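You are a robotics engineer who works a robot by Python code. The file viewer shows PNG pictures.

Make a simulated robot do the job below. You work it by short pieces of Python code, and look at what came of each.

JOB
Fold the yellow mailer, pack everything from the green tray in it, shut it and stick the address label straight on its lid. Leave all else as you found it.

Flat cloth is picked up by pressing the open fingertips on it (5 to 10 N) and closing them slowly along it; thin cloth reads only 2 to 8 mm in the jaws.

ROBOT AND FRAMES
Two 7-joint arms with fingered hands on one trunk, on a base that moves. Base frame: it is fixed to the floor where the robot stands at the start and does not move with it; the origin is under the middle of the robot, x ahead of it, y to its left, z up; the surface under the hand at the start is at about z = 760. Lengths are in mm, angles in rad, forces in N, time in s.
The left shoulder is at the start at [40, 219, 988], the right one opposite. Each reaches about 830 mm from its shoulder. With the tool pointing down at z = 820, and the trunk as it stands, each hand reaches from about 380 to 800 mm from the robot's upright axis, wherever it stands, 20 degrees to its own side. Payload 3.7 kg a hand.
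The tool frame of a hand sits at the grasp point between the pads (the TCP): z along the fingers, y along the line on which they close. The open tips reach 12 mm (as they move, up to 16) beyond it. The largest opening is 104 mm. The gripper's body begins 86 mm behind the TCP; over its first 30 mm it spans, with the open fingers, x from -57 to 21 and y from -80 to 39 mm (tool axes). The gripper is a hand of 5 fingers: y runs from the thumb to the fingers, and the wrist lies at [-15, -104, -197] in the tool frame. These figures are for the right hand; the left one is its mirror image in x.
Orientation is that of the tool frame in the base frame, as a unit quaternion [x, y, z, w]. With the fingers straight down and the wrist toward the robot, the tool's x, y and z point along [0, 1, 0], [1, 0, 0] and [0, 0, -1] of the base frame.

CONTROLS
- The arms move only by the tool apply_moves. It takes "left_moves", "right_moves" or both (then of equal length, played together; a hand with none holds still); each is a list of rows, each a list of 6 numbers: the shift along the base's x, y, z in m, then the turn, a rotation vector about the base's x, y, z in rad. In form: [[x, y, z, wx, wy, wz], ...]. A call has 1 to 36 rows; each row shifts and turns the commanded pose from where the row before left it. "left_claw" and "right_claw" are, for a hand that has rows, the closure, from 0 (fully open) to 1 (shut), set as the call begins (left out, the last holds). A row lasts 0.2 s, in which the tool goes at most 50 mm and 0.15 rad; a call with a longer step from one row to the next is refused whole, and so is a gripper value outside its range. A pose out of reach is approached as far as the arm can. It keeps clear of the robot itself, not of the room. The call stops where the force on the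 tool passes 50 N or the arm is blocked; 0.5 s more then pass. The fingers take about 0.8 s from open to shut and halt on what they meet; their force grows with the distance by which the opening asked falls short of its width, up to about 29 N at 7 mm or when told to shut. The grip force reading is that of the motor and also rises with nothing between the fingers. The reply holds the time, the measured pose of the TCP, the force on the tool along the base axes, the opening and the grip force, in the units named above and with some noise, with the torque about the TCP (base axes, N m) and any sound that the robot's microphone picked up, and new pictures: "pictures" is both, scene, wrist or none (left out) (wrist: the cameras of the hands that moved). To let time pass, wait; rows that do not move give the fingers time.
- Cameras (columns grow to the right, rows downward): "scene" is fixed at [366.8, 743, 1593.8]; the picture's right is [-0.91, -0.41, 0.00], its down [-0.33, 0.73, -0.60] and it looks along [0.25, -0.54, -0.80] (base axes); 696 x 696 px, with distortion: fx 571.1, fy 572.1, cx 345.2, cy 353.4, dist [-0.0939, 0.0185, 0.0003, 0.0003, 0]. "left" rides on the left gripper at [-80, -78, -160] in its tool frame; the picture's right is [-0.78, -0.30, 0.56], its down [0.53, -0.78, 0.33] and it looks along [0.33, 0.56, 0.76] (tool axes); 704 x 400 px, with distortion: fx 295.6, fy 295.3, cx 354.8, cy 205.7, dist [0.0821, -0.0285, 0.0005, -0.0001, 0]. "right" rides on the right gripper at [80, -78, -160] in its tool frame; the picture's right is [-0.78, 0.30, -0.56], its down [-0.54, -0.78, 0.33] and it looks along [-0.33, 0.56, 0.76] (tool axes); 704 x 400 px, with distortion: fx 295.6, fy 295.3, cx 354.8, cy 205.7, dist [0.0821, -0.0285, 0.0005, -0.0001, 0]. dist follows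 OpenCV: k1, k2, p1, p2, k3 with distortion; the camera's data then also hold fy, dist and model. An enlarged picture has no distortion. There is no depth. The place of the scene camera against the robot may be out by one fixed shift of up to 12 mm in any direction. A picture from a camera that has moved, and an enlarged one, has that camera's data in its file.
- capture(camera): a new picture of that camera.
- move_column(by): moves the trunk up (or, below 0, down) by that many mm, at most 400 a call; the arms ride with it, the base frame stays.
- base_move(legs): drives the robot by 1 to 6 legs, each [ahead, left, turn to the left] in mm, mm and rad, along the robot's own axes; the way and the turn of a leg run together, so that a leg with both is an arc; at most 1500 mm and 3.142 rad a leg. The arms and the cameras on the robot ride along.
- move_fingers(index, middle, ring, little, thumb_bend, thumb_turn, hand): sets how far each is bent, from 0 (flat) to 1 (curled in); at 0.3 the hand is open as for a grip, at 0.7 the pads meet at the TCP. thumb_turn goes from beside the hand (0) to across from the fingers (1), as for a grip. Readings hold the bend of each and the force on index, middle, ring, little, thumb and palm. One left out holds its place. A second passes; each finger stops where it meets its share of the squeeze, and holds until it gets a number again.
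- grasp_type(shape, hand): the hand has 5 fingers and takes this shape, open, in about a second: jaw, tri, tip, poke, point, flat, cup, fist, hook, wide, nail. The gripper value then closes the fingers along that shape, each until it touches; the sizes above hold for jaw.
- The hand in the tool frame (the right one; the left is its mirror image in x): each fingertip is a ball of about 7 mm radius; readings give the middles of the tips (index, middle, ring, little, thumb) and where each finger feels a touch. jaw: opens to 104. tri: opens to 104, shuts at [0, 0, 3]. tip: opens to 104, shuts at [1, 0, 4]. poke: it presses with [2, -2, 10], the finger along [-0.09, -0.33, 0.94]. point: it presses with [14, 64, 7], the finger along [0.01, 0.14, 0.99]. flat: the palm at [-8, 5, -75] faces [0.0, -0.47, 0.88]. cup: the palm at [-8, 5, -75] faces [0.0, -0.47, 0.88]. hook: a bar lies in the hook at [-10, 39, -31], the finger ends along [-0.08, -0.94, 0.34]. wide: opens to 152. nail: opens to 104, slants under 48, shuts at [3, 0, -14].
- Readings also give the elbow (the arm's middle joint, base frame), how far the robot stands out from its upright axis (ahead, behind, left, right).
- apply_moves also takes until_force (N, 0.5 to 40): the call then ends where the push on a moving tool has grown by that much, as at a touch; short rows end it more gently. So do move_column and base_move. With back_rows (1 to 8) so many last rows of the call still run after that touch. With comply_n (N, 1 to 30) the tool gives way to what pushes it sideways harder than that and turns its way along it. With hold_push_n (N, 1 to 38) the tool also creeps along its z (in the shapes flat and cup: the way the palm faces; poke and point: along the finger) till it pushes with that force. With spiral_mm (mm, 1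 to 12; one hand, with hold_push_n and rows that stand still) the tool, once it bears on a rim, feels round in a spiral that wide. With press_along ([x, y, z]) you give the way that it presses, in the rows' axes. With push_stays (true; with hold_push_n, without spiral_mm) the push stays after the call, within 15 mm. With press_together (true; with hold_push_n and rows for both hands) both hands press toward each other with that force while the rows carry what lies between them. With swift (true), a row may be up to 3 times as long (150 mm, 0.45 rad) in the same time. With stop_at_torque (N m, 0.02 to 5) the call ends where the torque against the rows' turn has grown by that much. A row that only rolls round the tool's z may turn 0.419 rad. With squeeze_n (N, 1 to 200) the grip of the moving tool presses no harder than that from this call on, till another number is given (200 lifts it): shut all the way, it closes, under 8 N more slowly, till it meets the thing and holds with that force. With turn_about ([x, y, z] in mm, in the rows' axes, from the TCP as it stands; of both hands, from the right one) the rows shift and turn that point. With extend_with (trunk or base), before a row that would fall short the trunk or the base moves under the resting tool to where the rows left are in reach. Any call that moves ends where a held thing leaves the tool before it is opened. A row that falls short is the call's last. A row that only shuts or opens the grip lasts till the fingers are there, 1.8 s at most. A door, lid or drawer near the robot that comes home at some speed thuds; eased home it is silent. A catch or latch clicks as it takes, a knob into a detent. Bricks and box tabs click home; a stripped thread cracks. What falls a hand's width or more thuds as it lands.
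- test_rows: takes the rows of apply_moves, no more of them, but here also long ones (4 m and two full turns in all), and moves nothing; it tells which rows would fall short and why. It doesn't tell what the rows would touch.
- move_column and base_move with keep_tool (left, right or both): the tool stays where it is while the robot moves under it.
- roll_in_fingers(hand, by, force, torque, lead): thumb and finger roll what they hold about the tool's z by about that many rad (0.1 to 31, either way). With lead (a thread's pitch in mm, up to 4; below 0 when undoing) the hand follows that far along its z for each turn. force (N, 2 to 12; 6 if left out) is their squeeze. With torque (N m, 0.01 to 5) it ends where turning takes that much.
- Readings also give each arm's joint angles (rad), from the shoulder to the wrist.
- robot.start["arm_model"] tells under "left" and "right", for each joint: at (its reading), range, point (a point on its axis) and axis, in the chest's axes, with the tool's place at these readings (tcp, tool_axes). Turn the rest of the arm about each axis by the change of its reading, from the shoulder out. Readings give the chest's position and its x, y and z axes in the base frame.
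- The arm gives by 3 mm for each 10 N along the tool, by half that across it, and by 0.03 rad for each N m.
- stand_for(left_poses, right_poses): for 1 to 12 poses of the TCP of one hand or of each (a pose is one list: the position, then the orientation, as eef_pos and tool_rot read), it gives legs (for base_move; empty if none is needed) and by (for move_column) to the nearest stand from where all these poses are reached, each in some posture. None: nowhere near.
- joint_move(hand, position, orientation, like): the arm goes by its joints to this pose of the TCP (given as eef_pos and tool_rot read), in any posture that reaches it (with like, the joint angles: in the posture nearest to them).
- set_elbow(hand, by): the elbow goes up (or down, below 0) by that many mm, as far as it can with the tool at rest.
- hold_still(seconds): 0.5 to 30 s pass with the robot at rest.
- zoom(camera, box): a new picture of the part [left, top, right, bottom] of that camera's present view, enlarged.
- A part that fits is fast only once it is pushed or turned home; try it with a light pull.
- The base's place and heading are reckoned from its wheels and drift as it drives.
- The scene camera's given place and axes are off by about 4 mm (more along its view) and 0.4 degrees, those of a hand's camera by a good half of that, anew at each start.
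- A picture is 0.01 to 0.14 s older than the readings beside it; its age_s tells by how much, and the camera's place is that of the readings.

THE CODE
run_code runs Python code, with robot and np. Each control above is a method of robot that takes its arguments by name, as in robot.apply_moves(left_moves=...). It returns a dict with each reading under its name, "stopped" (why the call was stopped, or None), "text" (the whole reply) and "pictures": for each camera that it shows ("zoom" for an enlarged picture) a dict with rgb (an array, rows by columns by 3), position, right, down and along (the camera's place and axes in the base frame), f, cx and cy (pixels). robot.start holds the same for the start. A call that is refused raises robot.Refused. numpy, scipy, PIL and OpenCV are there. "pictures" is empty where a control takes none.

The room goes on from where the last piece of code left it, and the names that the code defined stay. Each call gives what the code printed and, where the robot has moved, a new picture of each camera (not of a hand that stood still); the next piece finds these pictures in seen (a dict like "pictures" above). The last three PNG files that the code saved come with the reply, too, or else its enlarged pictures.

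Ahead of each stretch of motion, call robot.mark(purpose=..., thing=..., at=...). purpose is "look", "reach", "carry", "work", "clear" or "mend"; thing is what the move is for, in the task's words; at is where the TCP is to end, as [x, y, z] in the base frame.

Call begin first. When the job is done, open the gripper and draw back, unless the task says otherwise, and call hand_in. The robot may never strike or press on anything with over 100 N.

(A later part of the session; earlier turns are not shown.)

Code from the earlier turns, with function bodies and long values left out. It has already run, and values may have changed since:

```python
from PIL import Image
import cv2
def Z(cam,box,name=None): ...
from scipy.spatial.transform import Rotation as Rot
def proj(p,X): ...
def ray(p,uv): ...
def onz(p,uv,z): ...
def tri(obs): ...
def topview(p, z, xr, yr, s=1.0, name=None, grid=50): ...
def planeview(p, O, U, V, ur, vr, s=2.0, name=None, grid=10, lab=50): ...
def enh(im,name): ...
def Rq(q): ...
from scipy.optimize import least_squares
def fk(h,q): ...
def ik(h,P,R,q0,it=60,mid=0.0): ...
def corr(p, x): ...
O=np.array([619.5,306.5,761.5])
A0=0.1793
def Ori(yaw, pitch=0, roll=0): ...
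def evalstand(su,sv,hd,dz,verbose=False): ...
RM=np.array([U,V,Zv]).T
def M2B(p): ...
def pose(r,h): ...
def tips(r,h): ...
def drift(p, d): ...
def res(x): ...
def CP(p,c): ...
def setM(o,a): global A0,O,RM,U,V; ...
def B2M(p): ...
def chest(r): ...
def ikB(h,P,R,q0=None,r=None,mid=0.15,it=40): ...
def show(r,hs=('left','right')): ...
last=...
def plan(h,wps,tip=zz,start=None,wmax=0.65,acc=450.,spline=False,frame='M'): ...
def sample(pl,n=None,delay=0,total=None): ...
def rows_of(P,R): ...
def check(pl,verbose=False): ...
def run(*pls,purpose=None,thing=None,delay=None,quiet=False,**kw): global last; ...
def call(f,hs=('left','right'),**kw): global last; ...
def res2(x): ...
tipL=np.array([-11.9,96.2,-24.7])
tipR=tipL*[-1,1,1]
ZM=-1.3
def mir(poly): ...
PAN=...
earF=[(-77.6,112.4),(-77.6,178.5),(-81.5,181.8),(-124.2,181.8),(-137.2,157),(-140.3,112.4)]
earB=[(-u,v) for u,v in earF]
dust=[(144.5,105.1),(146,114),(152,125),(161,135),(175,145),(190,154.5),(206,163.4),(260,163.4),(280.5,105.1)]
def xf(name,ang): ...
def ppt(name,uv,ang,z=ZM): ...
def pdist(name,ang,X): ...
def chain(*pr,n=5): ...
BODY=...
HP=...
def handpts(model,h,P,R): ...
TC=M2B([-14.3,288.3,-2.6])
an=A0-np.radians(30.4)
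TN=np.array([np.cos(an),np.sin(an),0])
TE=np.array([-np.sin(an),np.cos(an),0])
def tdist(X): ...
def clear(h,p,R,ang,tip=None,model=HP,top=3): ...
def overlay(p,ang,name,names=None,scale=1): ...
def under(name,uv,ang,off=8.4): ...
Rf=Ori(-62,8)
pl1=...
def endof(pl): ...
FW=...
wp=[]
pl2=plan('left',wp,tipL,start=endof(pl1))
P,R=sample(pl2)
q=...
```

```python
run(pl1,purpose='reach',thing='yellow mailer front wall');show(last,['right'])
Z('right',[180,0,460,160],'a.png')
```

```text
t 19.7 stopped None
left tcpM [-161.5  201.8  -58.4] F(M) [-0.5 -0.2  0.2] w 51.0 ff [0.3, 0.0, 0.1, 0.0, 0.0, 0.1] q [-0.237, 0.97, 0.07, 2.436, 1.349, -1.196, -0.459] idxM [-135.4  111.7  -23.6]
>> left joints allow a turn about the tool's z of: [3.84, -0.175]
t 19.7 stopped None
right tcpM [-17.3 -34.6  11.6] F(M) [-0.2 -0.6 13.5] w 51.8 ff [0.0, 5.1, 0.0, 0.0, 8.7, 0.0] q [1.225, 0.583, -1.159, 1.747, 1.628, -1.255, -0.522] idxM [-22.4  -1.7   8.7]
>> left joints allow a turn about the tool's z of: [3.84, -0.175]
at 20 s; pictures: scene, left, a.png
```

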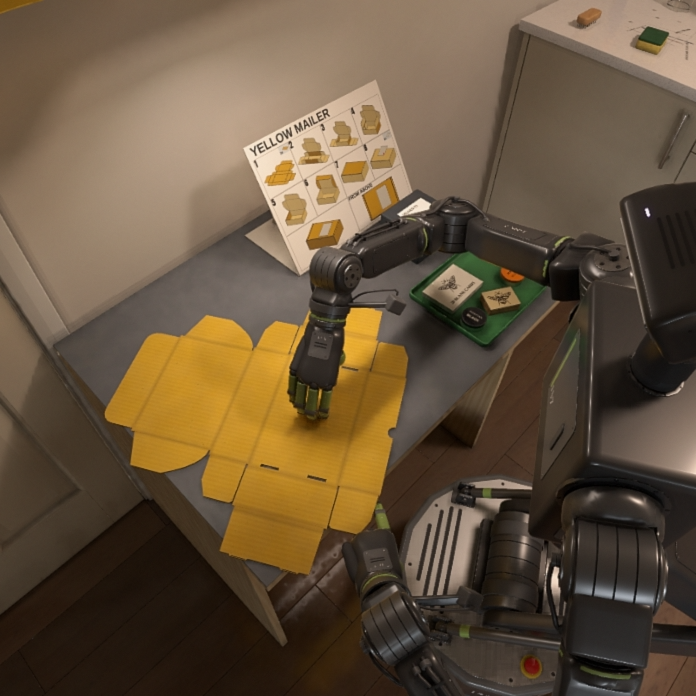

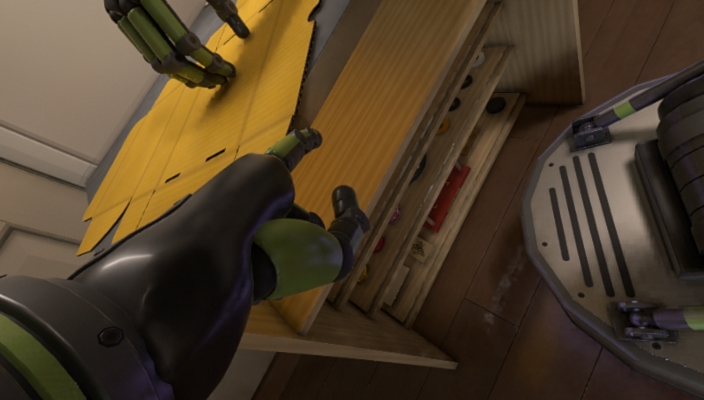

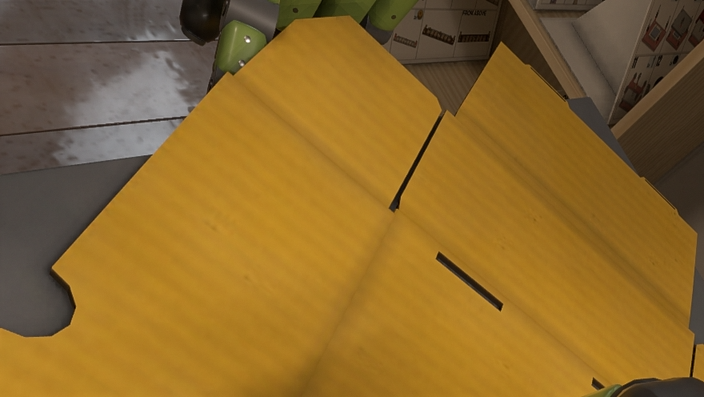

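```python
print(B2M(last['left_elbow']))
pl2=plan('left',wp,tipL);rw=rows_of(*sample(pl2));t=robot.test_rows(left_moves=rw)['text'];print(t)
if t.startswith('every row'):
    run(pl2,purpose='work',thing='yellow mailer front wall');show(last,['right']);print(B2M(last['left_elbow']))
    overlay(CP(Z('scene',[270,330,430,560]),'scene'),{'F':108},'a.png',['F','eFL','eFR','base'])
    overlay(CP(robot.capture(camera='right')['pictures']['right'],'right'),{'F':108},'b.png',['F','eFL','eFR','base'],1.5)
```

```text
[-417.9  495.7   48.4]
every row is in reach
left fingertips at the last pose, as now bent (base frame): [[543.0, 393.0, 815.0], [509.0, 473.0, 881.0], [520.0, 483.0, 887.0], [531.0, 488.0, 891.0], [501.0, 436.0, 839.0]]
t 22.7 stopped None
left tcpM [-96.6 184.2  65.1] F(M) [-3.5 -1.3  1.2] w 48.5 ff [3.0, 0.1, 0.0, 0.1, 0.0, 0.0] q [1.091, 0.838, -0.761, 2.182, 1.52, -1.81, 0.112] idxM [-69.8  91.   53.9]
>> left joints allow a turn about the tool's z of: [3.142, -2.967]
t 22.7 stopped None
right tcpM [-16.8 -34.4  12.1] F(M) [ 1.  -0.5 12.8] w 52.5 ff [3.4, 3.5, 0.0, 0.0, 4.8, 0.0] q [1.222, 0.585, -1.155, 1.747, 1.628, -1.248, -0.522] idxM [-21.7   1.2   8.2]
>> left joints allow a turn about the tool's z of: [3.142, -2.967]
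[-194.7  450.5  139.3]
at 23 s; pictures: scene, left, a.png, b.png
```

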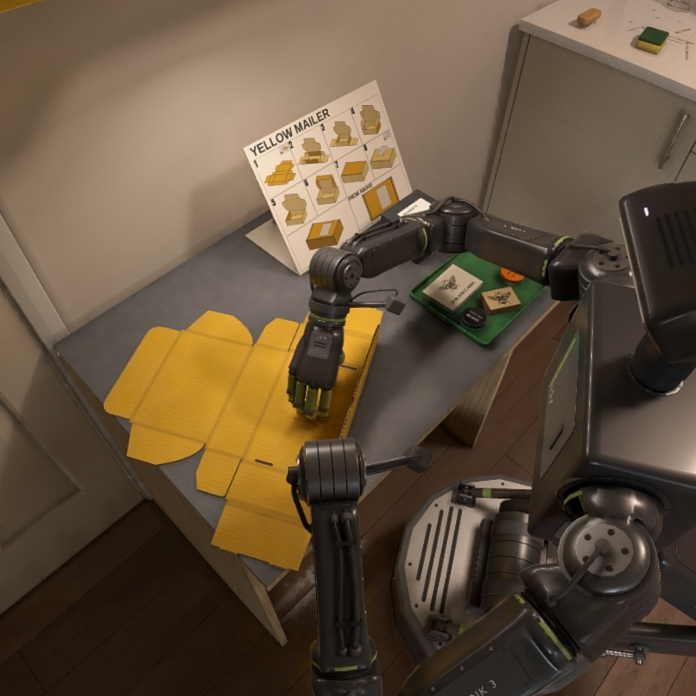

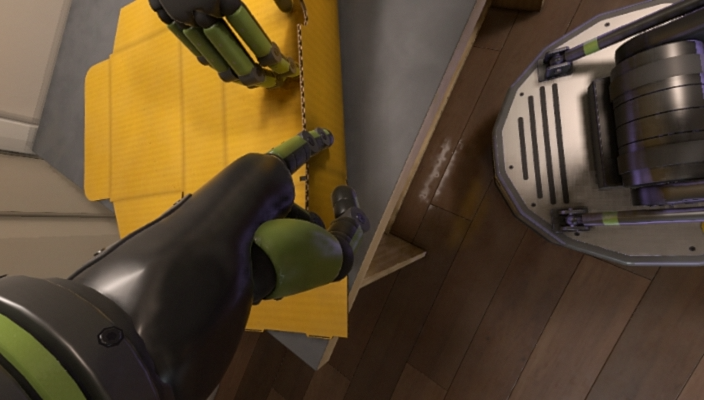

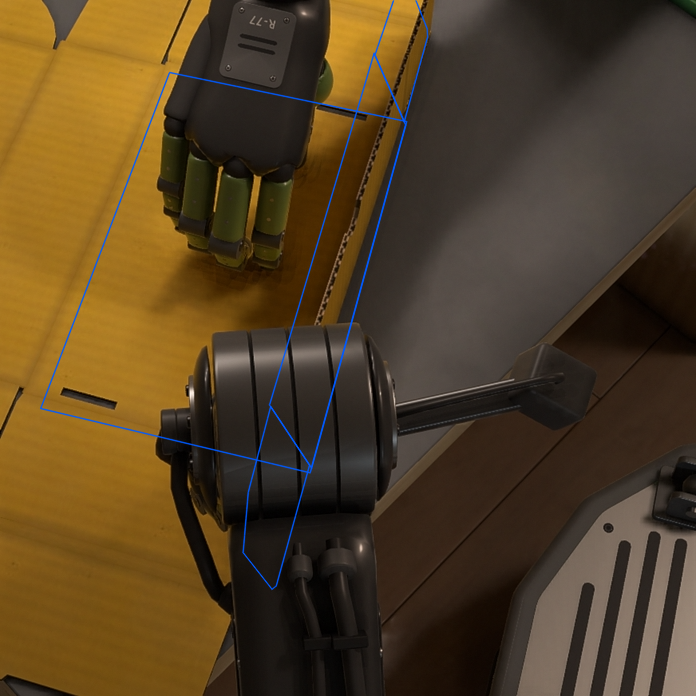

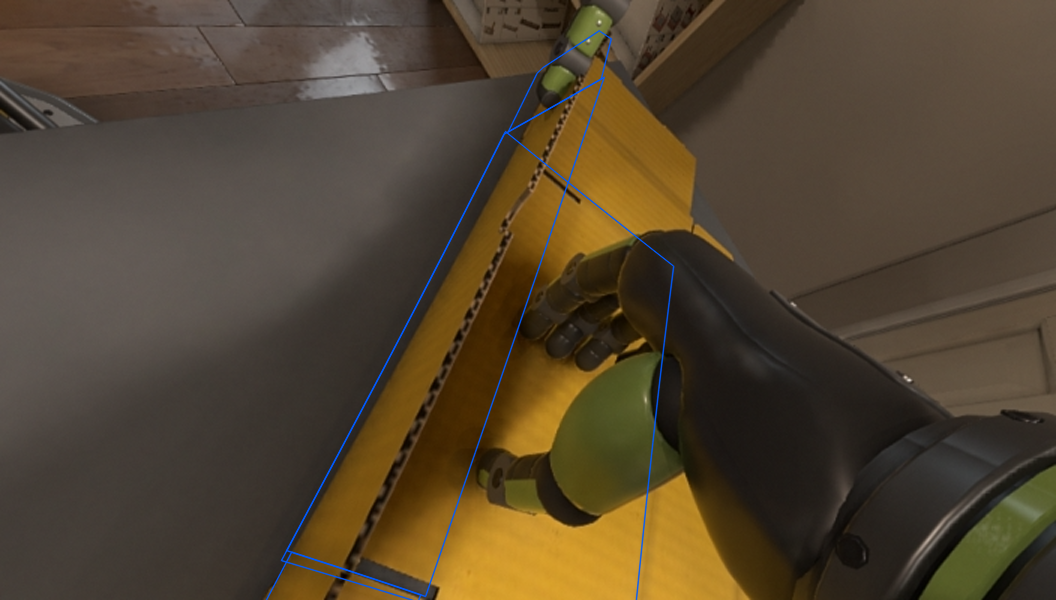

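```python
def fit(obs,ang,free,fitpose=True,apply=True):
    """obs: (picture, panel, (u,v), z, pixel)"""
    o0,a0=O.copy(),A0
    def f(y):
        a=a0+(y[2] if fitpose else 0);Rz=Rot.from_euler('z',a).as_matrix();o=o0+(np.r_[y[:2],0] if fitpose else 0);an=dict(ang);an.update(zip(free,y[3:]));r=[]
        for p,n,uv,z,px in obs:
            X=o+Rz@ppt(n,uv,an,z)[0];r+=list((proj(p,X)[0]-px)*((X-p['position'])@p['along'])/p['f'])
        return np.array(r+list(y[:3]*[1e-3,1e-3,.1])+[1e-3*(y[3+i]-ang.get(k,0)) for i,k in enumerate(free)])
    s=least_squares(f,np.r_[0,0,0,[ang.get(k,0) for k in free]],x_scale=np.r_[1,1,.01,np.ones(len(free))]);y=s.x
    print('shift(M)',np.r_[y[:2],0]@RM,'turn deg',round(np.degrees(y[2]),2),{k:round(float(v),1) for k,v in zip(free,y[3:])},'res mm',f(y)[:2*len(obs)])
    if apply:
        if fitpose:setM(o0+np.r_[y[:2],0],a0+y[2])
        ang.update({k:float(v) for k,v in zip(free,y[3:])})
    return y
def ZC(cam,box,name=None): return CP(Z(cam,box,name),cam)
def cap(cam): return CP(robot.capture(camera=cam)['pictures'][cam],cam)
ANG={'F':90}
fa=ZC('scene',[90,280,400,590],'a.png');fb=ZC('right',[200,0,500,260],'b.png');fc=ZC('left',[200,0,420,220],'c.png')
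```

```text
at 23 s; pictures: a.png, b.png, c.png
```

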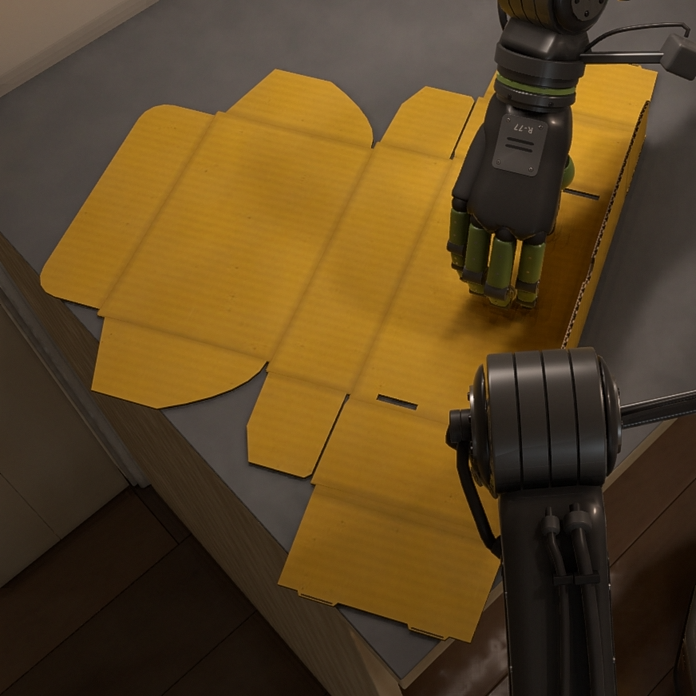

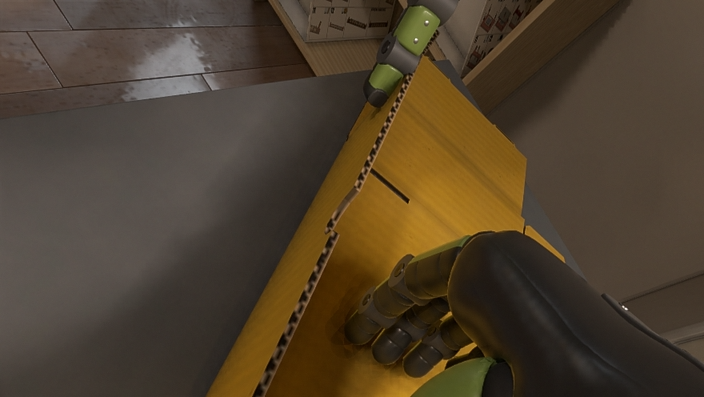

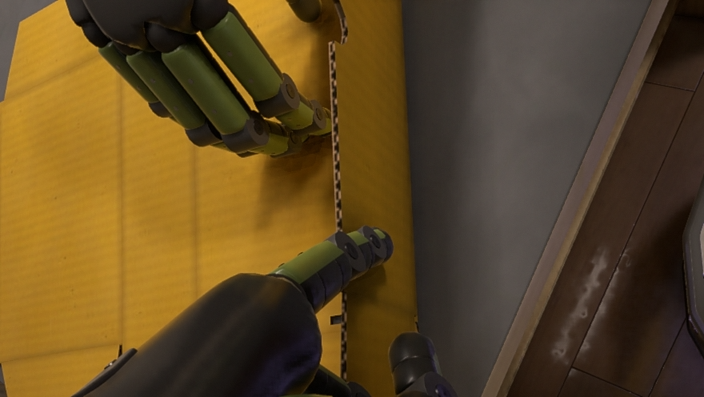

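```python
obs=[(fa,'base',(39.1,108.75),0,(397,402)),(fa,'base',(-39.1,-108.75),0,(581,194)),(fa,'dL',(260,163.4),0,(92,389)),(fa,'dR',(260,-163.4),0,(276,69)),(fa,'iL',(68.5,255.9),0,(277,584)),(fa,'iL',(-68.5,255.9),0,(471,641)),(fa,'iR',(-68.5,-255.9),0,(658,71)),
(fb,'F',(-142,-10.7),ZM,(334,234)),(fb,'F',(-142,10.7),ZM,(358,187)),(fc,'F',(-142,10.7),ZM,(332,43))]
fit(obs,ANG,['F']);show(last)
overlay(fb,ANG,'a.png');overlay(fc,ANG,'b.png')
```

```text
shift(M) [ 7.3 -3.2  0. ] turn deg -2.17 {'F': 89.0} res mm [ 0.2 -0.1  0.1  0.5 -0.7  0.6 -0.4 -0.   0.1 -0.4 -0.6  1.   0.6  1.3  0.8 -0.8 -0.6  1.1 -0.7 -3. ]
t 22.7 stopped None
left tcpM [-110.9  183.4   65.1] F(M) [-3.4 -1.4  1.2] w 48.5 ff [3.0, 0.1, 0.0, 0.1, 0.0, 0.0] q [1.091, 0.838, -0.761, 2.182, 1.52, -1.81, 0.112] idxM [-80.6  91.3  53.9]
right tcpM [-22.9 -32.   12.1] F(M) [ 1.  -0.5 12.8] w 52.5 ff [3.4, 3.5, 0.0, 0.0, 4.8, 0.0] q [1.222, 0.585, -1.155, 1.747, 1.628, -1.248, -0.522] idxM [-29.2   3.3   8.2]
>> left joints allow a turn about the tool's z of: [3.142, -2.967]
at 23 s; pictures: a.png, b.png
```

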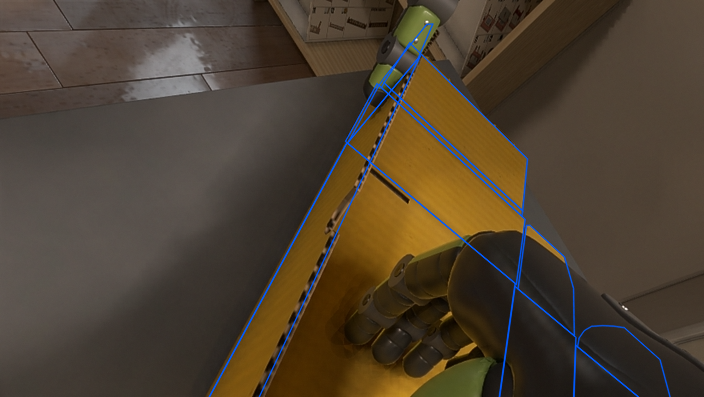

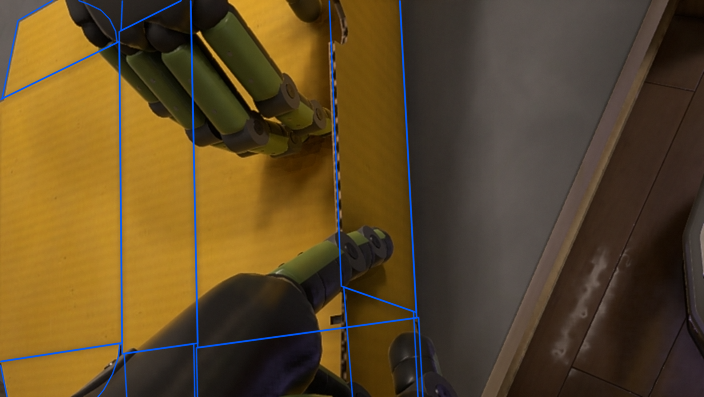

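```python
def hold(h,n,rows=4):
    robot.mark(purpose='work',thing='yellow mailer (hold down)',at=[float(a) for a in last[h+'_eef_pos']])
    return call('apply_moves',hs=[h],**{h+'_moves':[[0]*6]*rows},hold_push_n=n,push_stays=True)
hold('right',28)
wp=[(under('F',(-129,88),{'F':a}),Ori(-62,-20),45) for a in (103,111,117)]
pl=plan('left',wp,tipL);run(pl,purpose='work',thing='yellow mailer front wall');show(last,['right'])
ga=cap('right');gb=cap('left');gs=ZC('scene',[90,280,400,590])
overlay(ga,{'F':112},'a.png',scale=1.5);overlay(gb,{'F':112},'b.png',scale=1.5);overlay(gs,{'F':112},'c.png')
```

```text
t 24.2 stopped None
right tcpM [-21.9 -30.7  11.2] F(M) [ 2.1 -2.6 28. ] w 50.9 ff [9.2, 5.4, 0.0, 0.0, 13.3, 0.0] q [1.22, 0.581, -1.157, 1.742, 1.623, -1.25, -0.525] idxM [-27.3   1.    7.8]
>> right joints allow a turn about the tool's z of: [3.142, -2.618]
t 25.5 stopped None
left tcpM [-93.2 179.7  60.2] F(M) [-4.4  0.2 -1.6] w 52.2 ff [4.2, 0.0, 0.1, 0.1, 0.1, 0.1] q [1.148, 0.838, -0.843, 2.122, 1.503, -1.756, 0.077] idxM [-62.2  81.6  53.4]
>> left joints allow a turn about the tool's z of: [3.142, -2.967]
t 25.5 stopped None
right tcpM [-21.3 -30.8  11.9] F(M) [ 2.6 -3.8 28. ] w 52.7 ff [8.5, 2.8, 0.0, 0.1, 16.3, 0.1] q [1.227, 0.578, -1.157, 1.74, 1.623, -1.257, -0.525] idxM [-28.7   2.9   7.5]
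>> left joints allow a turn about the tool's z of: [3.142, -2.967]
at 26 s; pictures: scene, left, a.png, b.png, c.png
```

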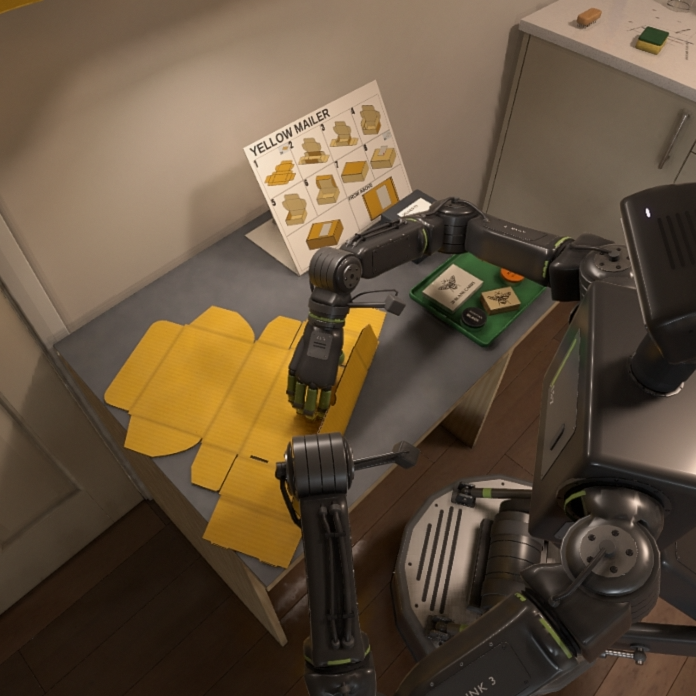

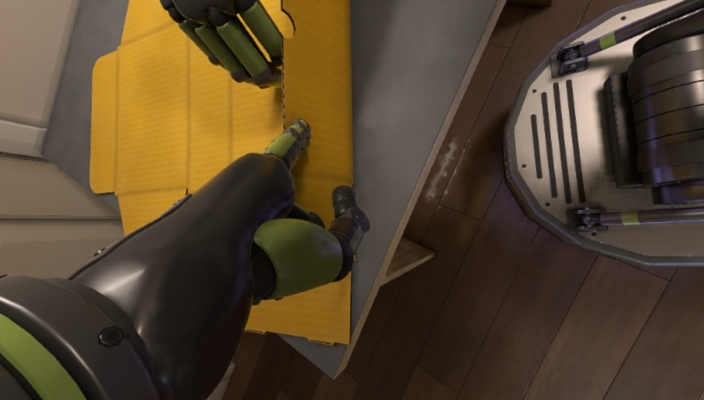

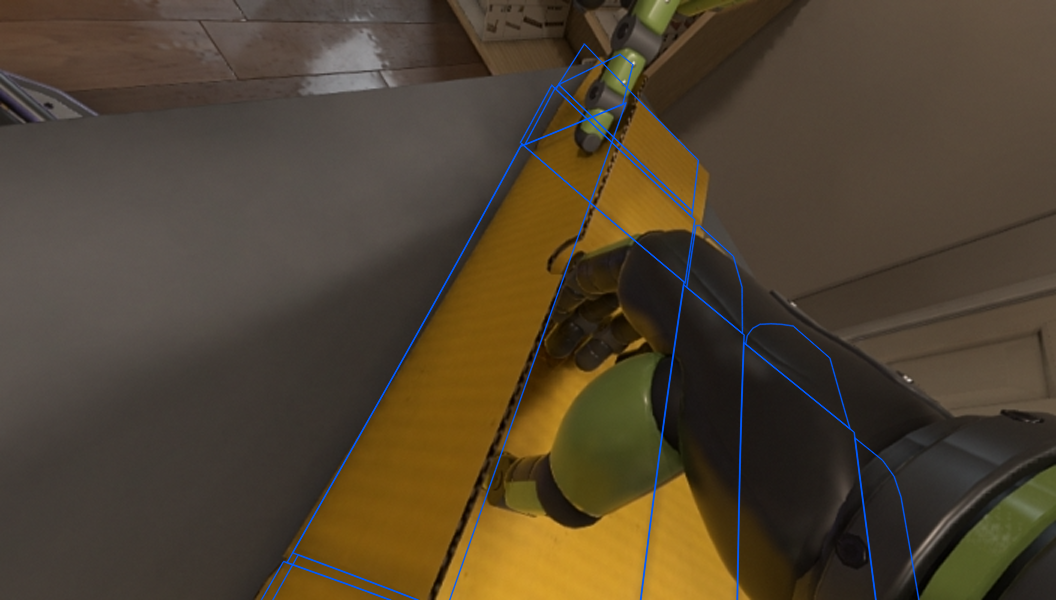

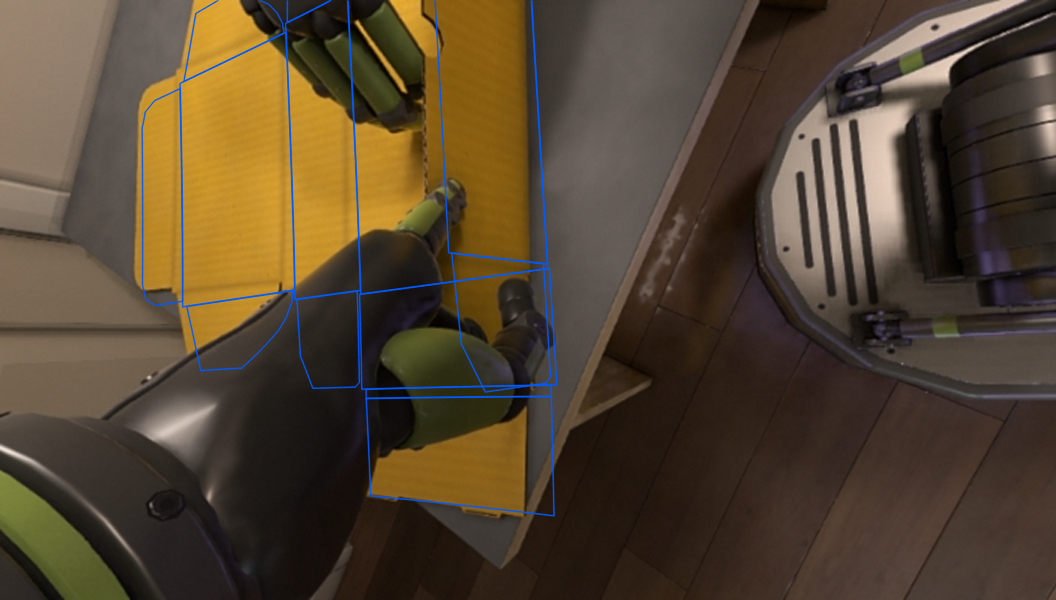

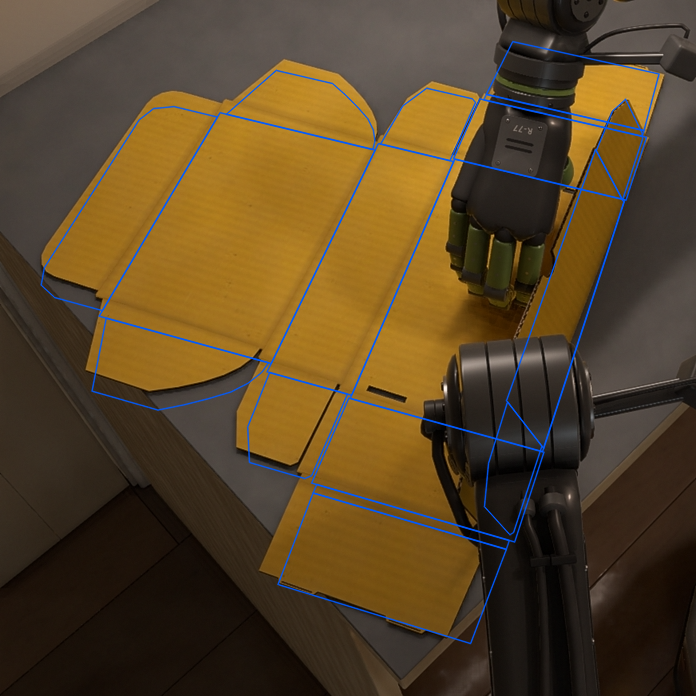

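```python
fa=ZC('scene',[90,280,400,590],'a.png');fb=ZC('scene',[170,420,320,570],'b.png');fc=ZC('left',[60,0,400,250],'c.png')
print(last['right_torque'],last['left_torque'],last['right_fingertips']);print(last['text'])
```

```text
[-0.27, 0.04, 0.2] [0.05, 0.1, -0.46] [[7.1, 33.8, 4.3], [-10.7, 34.7, 3.2], [-26.7, 34.6, -0.6], [-41.7, 35.1, -12.7], [0.0, -33.7, 3.0]]
time: 25.5
left_eef_pos: [511.4, 475.1, 822.8]
left_tool_rot: [0.936, 0.307, -0.052, -0.162]
left_ft_force: [-4.4, -0.5, -1.6]
left_torque: [0.05, 0.1, -0.46]
left_grip_width: 52.2
left_gripper_force: 1.6
left_shape: fingers
left_bend: [0.0, 1.0, 1.0, 1.0, 0.99, 0.87]
left_finger forces: [4.2, 0.0, 0.1, 0.1, 0.1, 0.1]
left_fingertips: [[-18.2, 97.7, -27.6], [10.8, -7.2, -57.6], [24.7, -10.3, -62.1], [37.7, -9.4, -67.7], [-18.6, 30.8, -25.7]]
left_touch: [[-14.2, 106.1, -26.8], -, -, -, -]
left_joint angles: [1.148, 0.838, -0.843, 2.122, 1.503, -1.756, 0.077]
left_elbow: [352.8, 719.6, 906.7]
right_eef_pos: [613.8, 277.6, 774.5]
right_tool_rot: [-0.079, 0.997, 0.0, 0.006]
right_ft_force: [3.1, -3.4, 28.0]
right_still pressing with: 28
right_torque: [-0.27, 0.04, 0.2]
right_grip_width: 52.7
right_gripper_force: 0.1
right_shape: jaw
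right_bend: [0.5, 0.49, 0.5, 0.5, 0.51, 1.0]
right_finger forces: [8.5, 2.8, 0.0, 0.1, 16.3, 0.1]
right_fingertips: [[7.1, 33.8, 4.3], [-10.7, 34.7, 3.2], [-26.7, 34.6, -0.6], [-41.7, 35.1, -12.7], [0.0, -33.7, 3.0]]
right_touch: [[10.2, 35.4, 11.5], [-6.6, 33.0, 11.6], -, -, [3.6, -37.8, 12.3]]
right_joint angles: [1.227, 0.578, -1.157, 1.74, 1.623, -1.257, -0.525]
right_elbow: [529.7, -86.8, 903.6]
left joints allow a turn about the tool's z of: [3.142, -2.967]
trunk travel left (down, up): [-225.0, 246.0]
robot x, y, heading: [175.0, 242.9, 0.147]
stands out: [505.0, 429.0, 521.0, 451.0]
chest position: [171.6, 244.3, 986.0]
chest axes: [[0.9892, 0.1462, 0.0013], [-0.1462, 0.9892, -0.0005], [-0.0014, 0.0003, 1.0]]
at 26 s; pictures: a.png, b.png, c.png
```

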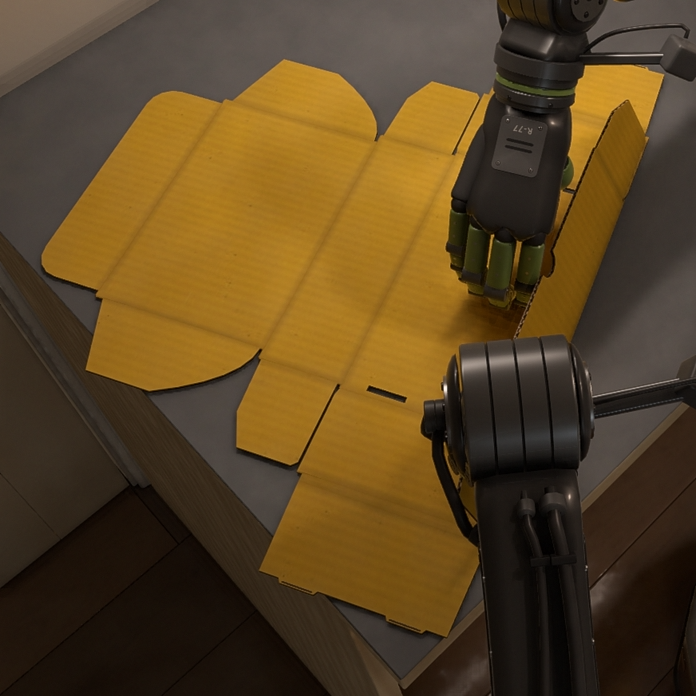

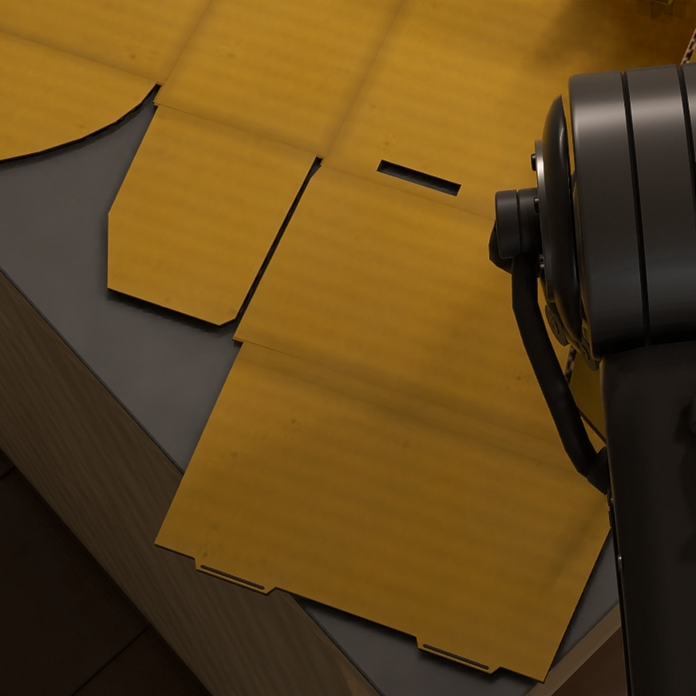

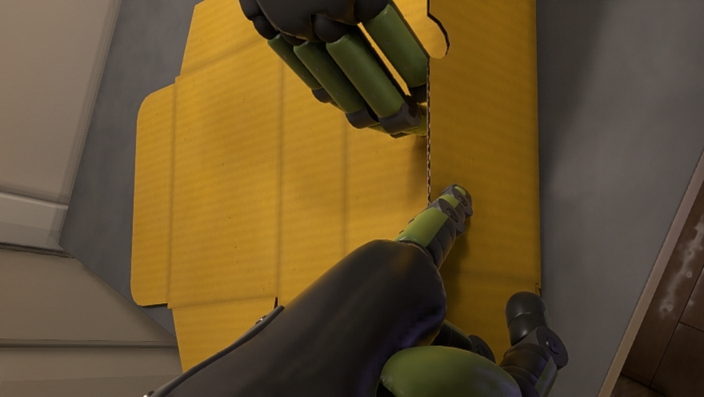

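```python
obs=[(fa,'base',(39.1,108.75),0,(387,393.5)),(fa,'dL',(260,163.4),0,(86,370)),(fa,'dR',(260,-163.4),0,(284,60)),(fa,'iL',(68.5,255.9),0,(260,569)),(fa,'iL',(-68.5,255.9),0,(447,636)),(fa,'iR',(-68.5,-255.9),0,(662,73)),
(fc,'F',(-142,10.7),ZM,(429,58)),(fa,'eFR',(-124.2,-181.8),ZM,(626,100))]
ANG['F']=110;fit(obs,ANG,['F']);show(last)
pl=plan('left',[((-88,92,52),Ori(-66,-19),70),((-112,120,48),Ori(-68,-18),90)],tipL);check(pl)
run(pl,purpose='clear',thing='yellow mailer front wall');show(last,['right'])
fa=ZC('scene',[90,280,400,590],'a.png');fb=ZC('right',[200,0,500,260],'b.png');fc=ZC('left',[200,0,420,220],'c.png')
```

```text
shift(M) [ 5.3 -2.4  0. ] turn deg -2.3 {'F': 114.6} res mm [ 0.   0.1 -0.2  0.5 -1.  -0.9 -0.5  0.2  0.2 -0.2  1.6  1.   0.4 -0.8 -0.9 -0.6]
t 25.5 stopped None
left tcpM [-105.8  178.    60.2] F(M) [-4.4 -0.  -1.6] w 52.2 ff [4.2, 0.0, 0.1, 0.1, 0.1, 0.1] q [1.148, 0.838, -0.843, 2.122, 1.503, -1.756, 0.077] idxM [-70.8  81.2  53.4]
right tcpM [-25.5 -29.5  11.9] F(M) [ 2.7 -3.7 28. ] w 52.7 ff [8.5, 2.8, 0.0, 0.1, 16.3, 0.1] q [1.227, 0.578, -1.157, 1.74, 1.623, -1.257, -0.525] idxM [-34.2   3.9   7.5]
>> left joints allow a turn about the tool's z of: [3.142, -2.967]
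left rows 4 margin 0.3 err 0.0 elbow z 919
every row is in reach
left fingertips at the last pose, as now bent (base frame): [[522.0, 413.0, 817.0], [491.0, 506.0, 873.0], [503.0, 514.0, 879.0], [515.0, 518.0, 884.0], [479.0, 469.0, 832.0]]
t 27.6 stopped None
left tcpM [-136.9  216.5   55.3] F(M) [ 0.4 -0.7 -0.6] w 54.7 ff [0.5, 0.0, 0.0, 0.0, 0.0, 0.0] q [1.051, 1.025, -0.752, 2.218, 1.614, -1.688, -0.117] idxM [-106.8  117.5   52.2]
>> left joints allow a turn about the tool's z of: [3.142, -1.047]
t 27.6 stopped None
right tcpM [-25.8 -29.4  11.2] F(M) [ 3.5 -0.7 27.8] w 53.5 ff [8.1, 1.2, 0.0, 0.0, 18.8, 0.1] q [1.223, 0.578, -1.155, 1.738, 1.627, -1.253, -0.529] idxM [-33.4   4.1   6.9]
>> left joints allow a turn about the tool's z of: [3.142, -1.047]
at 29 s; pictures: scene, left, a.png, b.png, c.png
```

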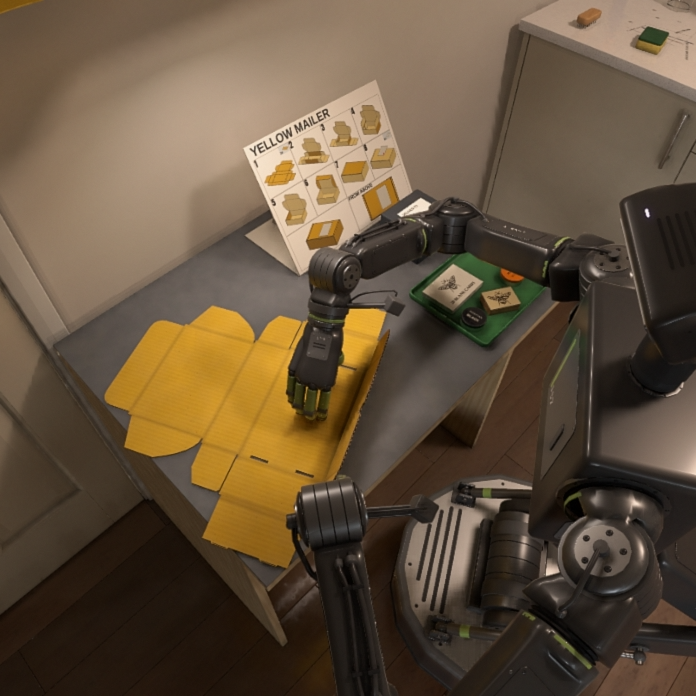

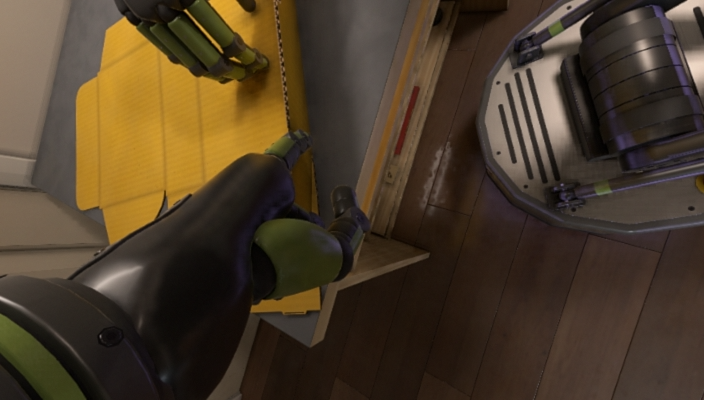

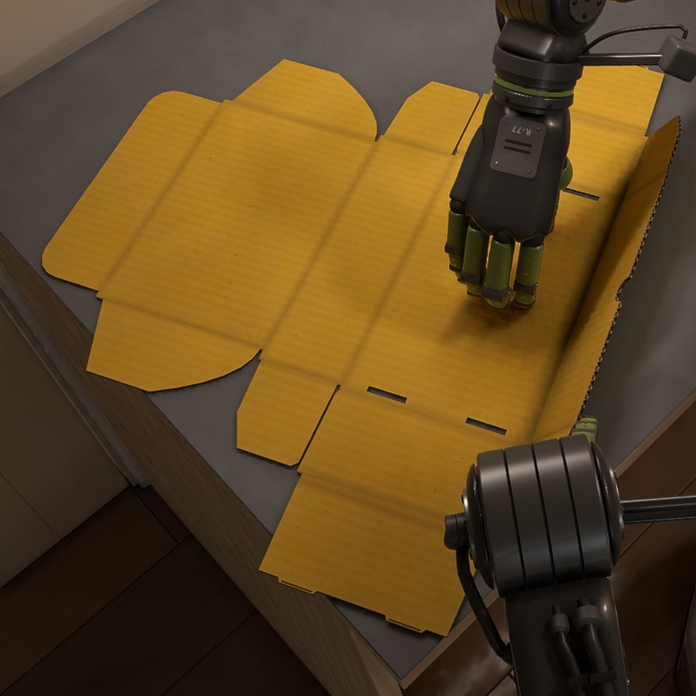

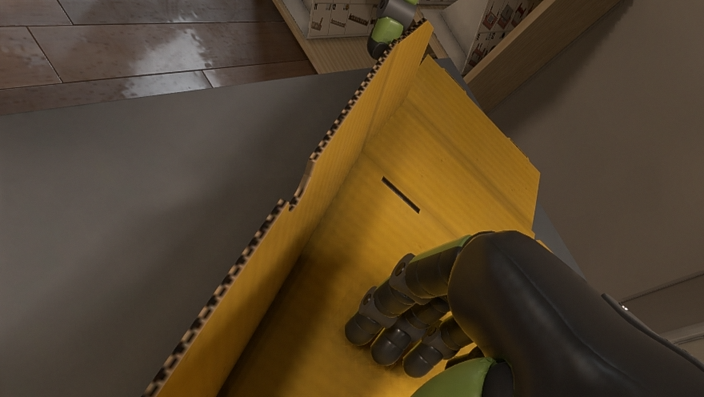

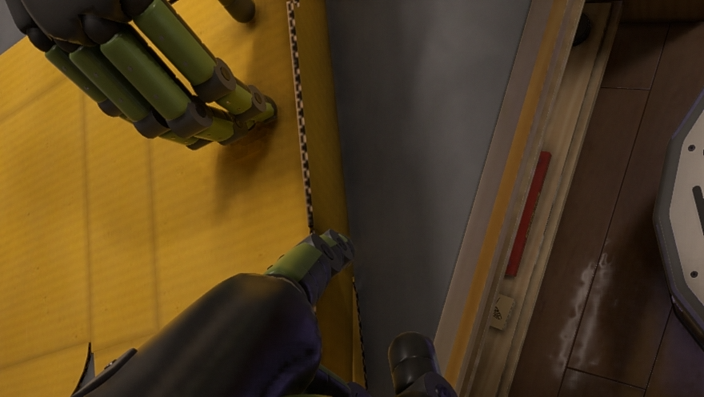

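```python
obs=[(fa,'base',(39.1,108.75),0,(387,394)),(fa,'base',(-39.1,108.75),0,(486,425.5)),(fa,'dL',(260,163.4),0,(86,370)),(fa,'dR',(260,-163.4),0,(284,60)),(fa,'iL',(68.5,255.9),0,(260,569)),(fa,'iL',(-68.5,255.9),0,(447,636)),(fa,'iR',(-68.5,-255.9),0,(662,73)),
(fb,'F',(-142,-10.7),ZM,(283,202)),(fb,'F',(-142,10.7),ZM,(312,158)),(fa,'eFR',(-124.2,-181.8),ZM,(679,118))]
ANG['F']=70;fit(obs,ANG,['F']);show(last);print(last['left_fingertips'],last['left_touch'] if 'left_touch' in last else None)
overlay(fb,ANG,'a.png');overlay(fa,ANG,'b.png')
P,R=pose(last,'left');print(Rot.from_matrix(RM.T@R@Ori(-68,-18).T).as_rotvec(degrees=True))
```

```text
shift(M) [-0.4  0.6  0. ] turn deg -0.22 {'F': 67.3} res mm [-0.2  0.1 -0.4  0.3 -0.2  0.1  0.1 -0.9 -1.2  0.3 -0.6  0.5  2.7  2.  -1.8 -2.3 -2.6 -0.6 -5.4 -4.9]
t 27.6 stopped None
left tcpM [-137.3  215.4   55.3] F(M) [ 0.4 -0.6 -0.6] w 54.7 ff [0.5, 0.0, 0.0, 0.0, 0.0, 0.0] q [1.051, 1.025, -0.752, 2.218, 1.614, -1.688, -0.117] idxM [-106.9  116.5   52.2]
right tcpM [-25.2 -30.   11.2] F(M) [ 3.5 -0.7 27.8] w 53.5 ff [8.1, 1.2, 0.0, 0.0, 18.8, 0.1] q [1.223, 0.578, -1.155, 1.738, 1.627, -1.253, -0.529] idxM [-33.    3.4   6.9]
>> left joints allow a turn about the tool's z of: [3.142, -1.047]
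[[-10.3, 98.8, -29.0], [10.8, -7.2, -57.6], [24.7, -10.3, -62.1], [37.7, -9.4, -67.7], [-18.6, 30.8, -25.7]] [[-4.8, 99.1, -35.3], None, None, None, None]
[0.1 0.  0.8]
at 29 s; pictures: a.png, b.png
```

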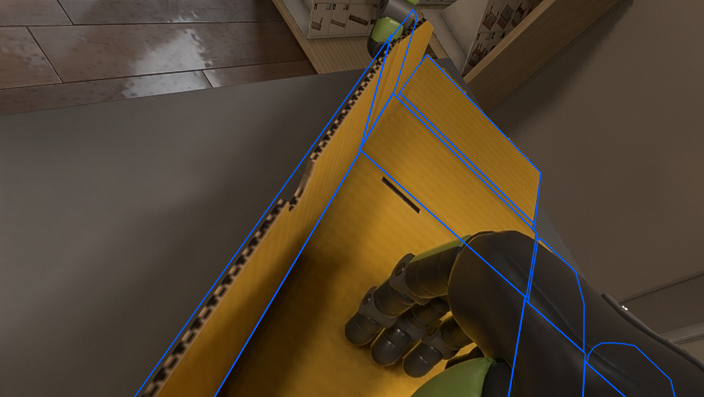

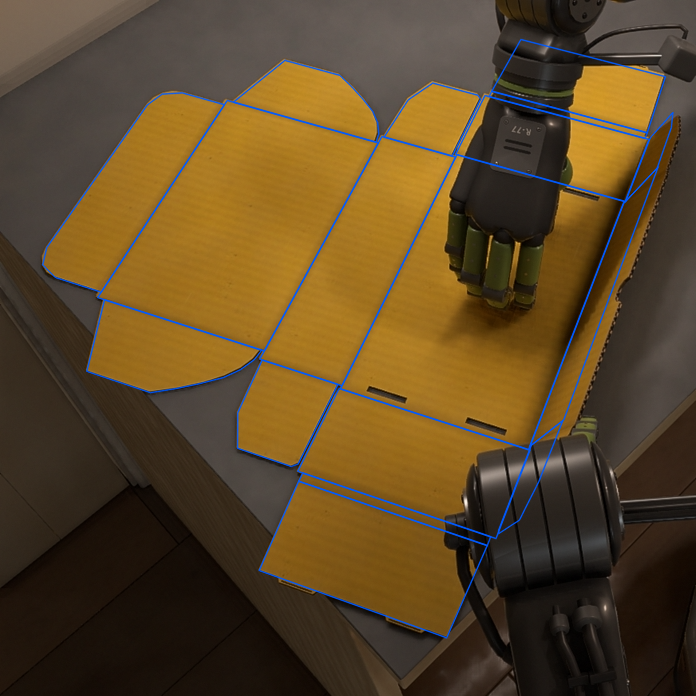

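```python
def edge_over(uv):
    Y=M2B([uv[0],uv[1],0])-TC;return round(float(-Y@TN),1),round(float(Y@TE),1)
print('overhang (front,left): dust',edge_over((260,163.4)),'wing near',edge_over((-68.5,255.9)),'wing far',edge_over((68.5,255.9)),'base corner',edge_over((-74,115)))
Rh=Ori(90)
pl=plan('right',[((-24,-29,30),Rh,90),((5,-16,34),Rh,110),((14,-12,25),Rh,80)])
run(pl,purpose='reach',thing='yellow mailer (hold down)')
hold('right',20,5)
```

```text
overhang (front,left): dust (-334.8, 20.2) wing near (1.3, -38.9) wing far (-122.1, 20.5) base corner (-54.8, -168.3)
t 29.6 stopped stopped in row 2 (right hand): the held thing left the tool; the commanded pose is now the measured one
right tcpM [-24.8 -29.9  11.5] F(M) [ 0.2 -1.2  0.3] w 51.9 ff [0.0, 0.2, 0.1, 0.0, 0.6, 0.0] q [1.227, 0.576, -1.154, 1.74, 1.62, -1.26, -0.494] idxM [-31.8   3.7   7.1]
>> right joints allow a turn about the tool's z of: [3.142, -2.618]
>> stopped in row 2 (right hand): the held thing left the tool; the commanded pose is now the measured one
t 31.4 stopped None
right tcpM [-24.2 -29.   12.6] F(M) [-0.8 -2.5 19.9] w 51.5 ff [6.7, 3.0, 0.1, 0.0, 10.1, 0.1] q [1.22, 0.576, -1.15, 1.74, 1.616, -1.251, -0.501] idxM [-30.8   3.3   8.5]
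>> right joints allow a turn about the tool's z of: [3.142, -2.618]
at 31 s; pictures: scene
```

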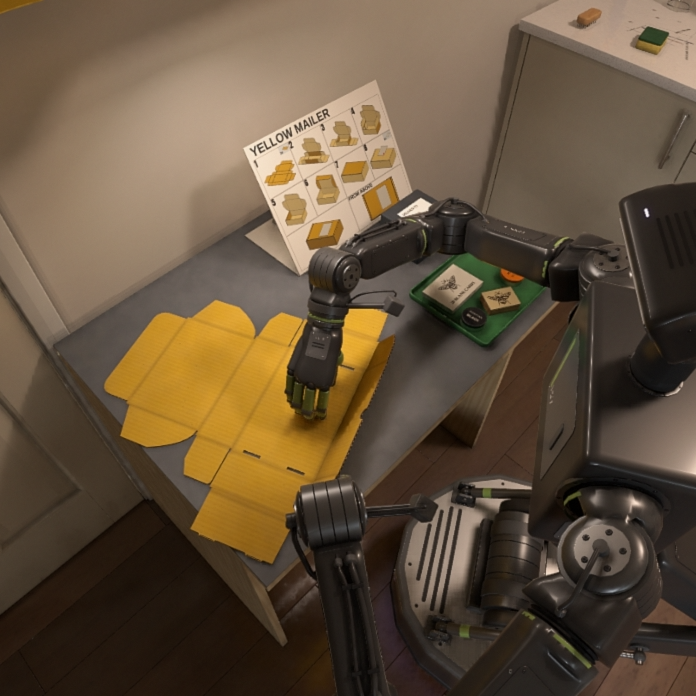

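```python
fa=ZC('scene',[90,280,400,590],'a.png');fb=ZC('right',[150,0,500,300],'b.png');fc=ZC('left',[200,0,420,220],'c.png');show(last)
```

```text
t 31.4 stopped None
left tcpM [-137.7  214.2   55.2] F(M) [-0.  -0.2  0.5] w 50.7 ff [0.0, 0.0, 0.0, 0.0, 0.1, 0.0] q [1.051, 1.025, -0.752, 2.22, 1.613, -1.688, -0.113] idxM [-109.5  118.3   48.9]
right tcpM [-24.2 -29.   12.6] F(M) [-0.8 -2.5 19.9] w 51.5 ff [6.7, 3.0, 0.1, 0.0, 10.1, 0.1] q [1.22, 0.576, -1.15, 1.74, 1.616, -1.251, -0.501] idxM [-30.8   3.3   8.5]
>> right joints allow a turn about the tool's z of: [3.142, -2.618]
at 31 s; pictures: a.png, b.png, c.png
```

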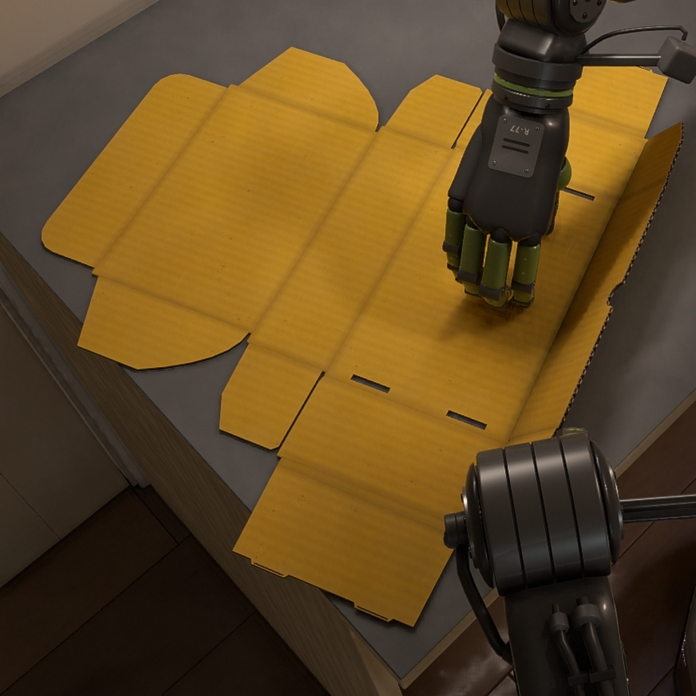

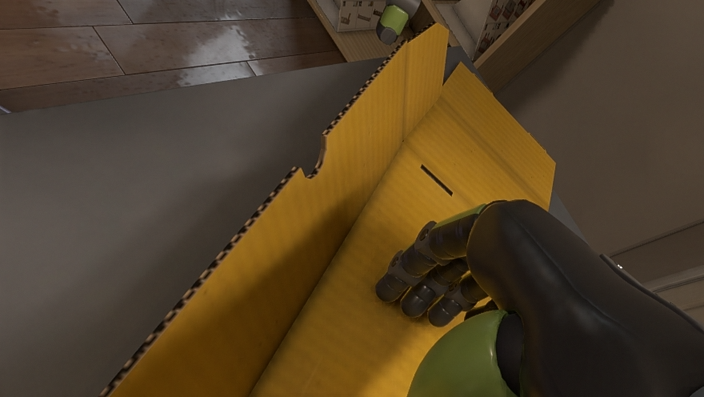

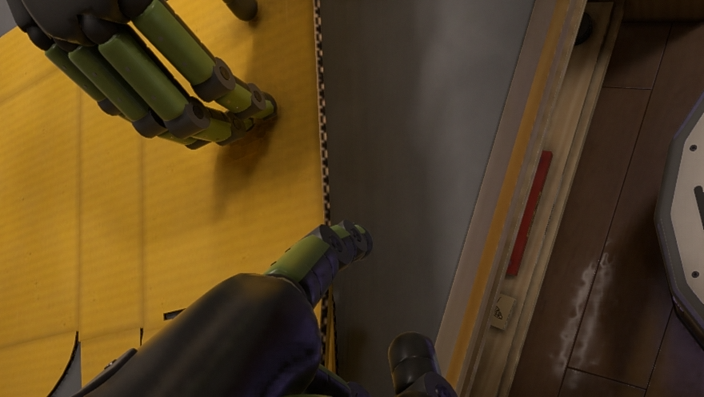

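```python
obs=[(fa,'base',(39.1,108.75),0,(370.5,383.5)),(fa,'base',(-39.1,108.75),0,(467.5,420)),(fa,'dL',(260,163.4),0,(77,344)),(fa,'dR',(260,-163.4),0,(292,47)),(fa,'iL',(68.5,255.9),0,(233,550)),(fa,'iL',(-68.5,255.9),0,(414,626)),(fa,'iR',(-68.5,-255.9),0,(668,77))]
fit(obs,ANG,[])
fit([(fb,'F',(-142,-10.7),ZM,(297,168)),(fb,'F',(-142,10.7),ZM,(324,134))],ANG,['F'],False,False)
fit([(fa,'F',(-142,10.7),ZM,(611,309))],ANG,['F'],False,False)
fit([(fa,'eFR',(-124.2,-181.8),ZM,(682,124))],ANG,['F'],False,False)
fit([(fb,'base',(-39.1,108.75),0,(437,180)),(fb,'iL',(-68.5,255.9),0,(461,62)),(fb,'iL',(68.5,255.9),0,(556,162))],ANG,[],True,False)
ANG['F']=60
overlay(fb,ANG,'a.png');overlay(fa,ANG,'b.png');overlay(fc,ANG,'c.png');print(O,np.degrees(A0));show(last)
```

```text
shift(M) [ 9.3 -2.5  0. ] turn deg -2.96 {} res mm [ 0.3 -0.5 -0.6 -0.7  0.2  0.9 -0.4 -0.5  0.   0.  -0.2  0.2  0.7  0.4]
shift(M) [0. 0. 0.] turn deg 0.0 {'F': 54.1} res mm [ 0.3 -0.6 -0.3  0.8]
shift(M) [0. 0. 0.] turn deg 0.0 {'F': 53.8} res mm [ 1.1 -1.5]
shift(M) [0. 0. 0.] turn deg 0.0 {'F': 53.3} res mm [ 0.9 -1.1]
shift(M) [-0.3 -0.   0. ] turn deg -0.13 {} res mm [ 0.5 -0.1 -0.7 -0.9  0.6  0.8]
[645.  308.7 762.6] 3.0527466115263335
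t 31.4 stopped None
left tcpM [-158.   208.8   55.2] F(M) [-0.  -0.2  0.5] w 50.7 ff [0.0, 0.0, 0.0, 0.0, 0.1, 0.0] q [1.051, 1.025, -0.752, 2.22, 1.613, -1.688, -0.113] idxM [-124.9  114.5   48.9]
right tcpM [-32.1 -28.3  12.6] F(M) [-0.6 -2.6 19.9] w 51.5 ff [6.7, 3.0, 0.1, 0.0, 10.1, 0.1] q [1.22, 0.576, -1.15, 1.74, 1.616, -1.251, -0.501] idxM [-40.3   3.7   8.5]
>> right joints allow a turn about the tool's z of: [3.142, -2.618]
at 31 s; pictures: a.png, b.png, c.png
```

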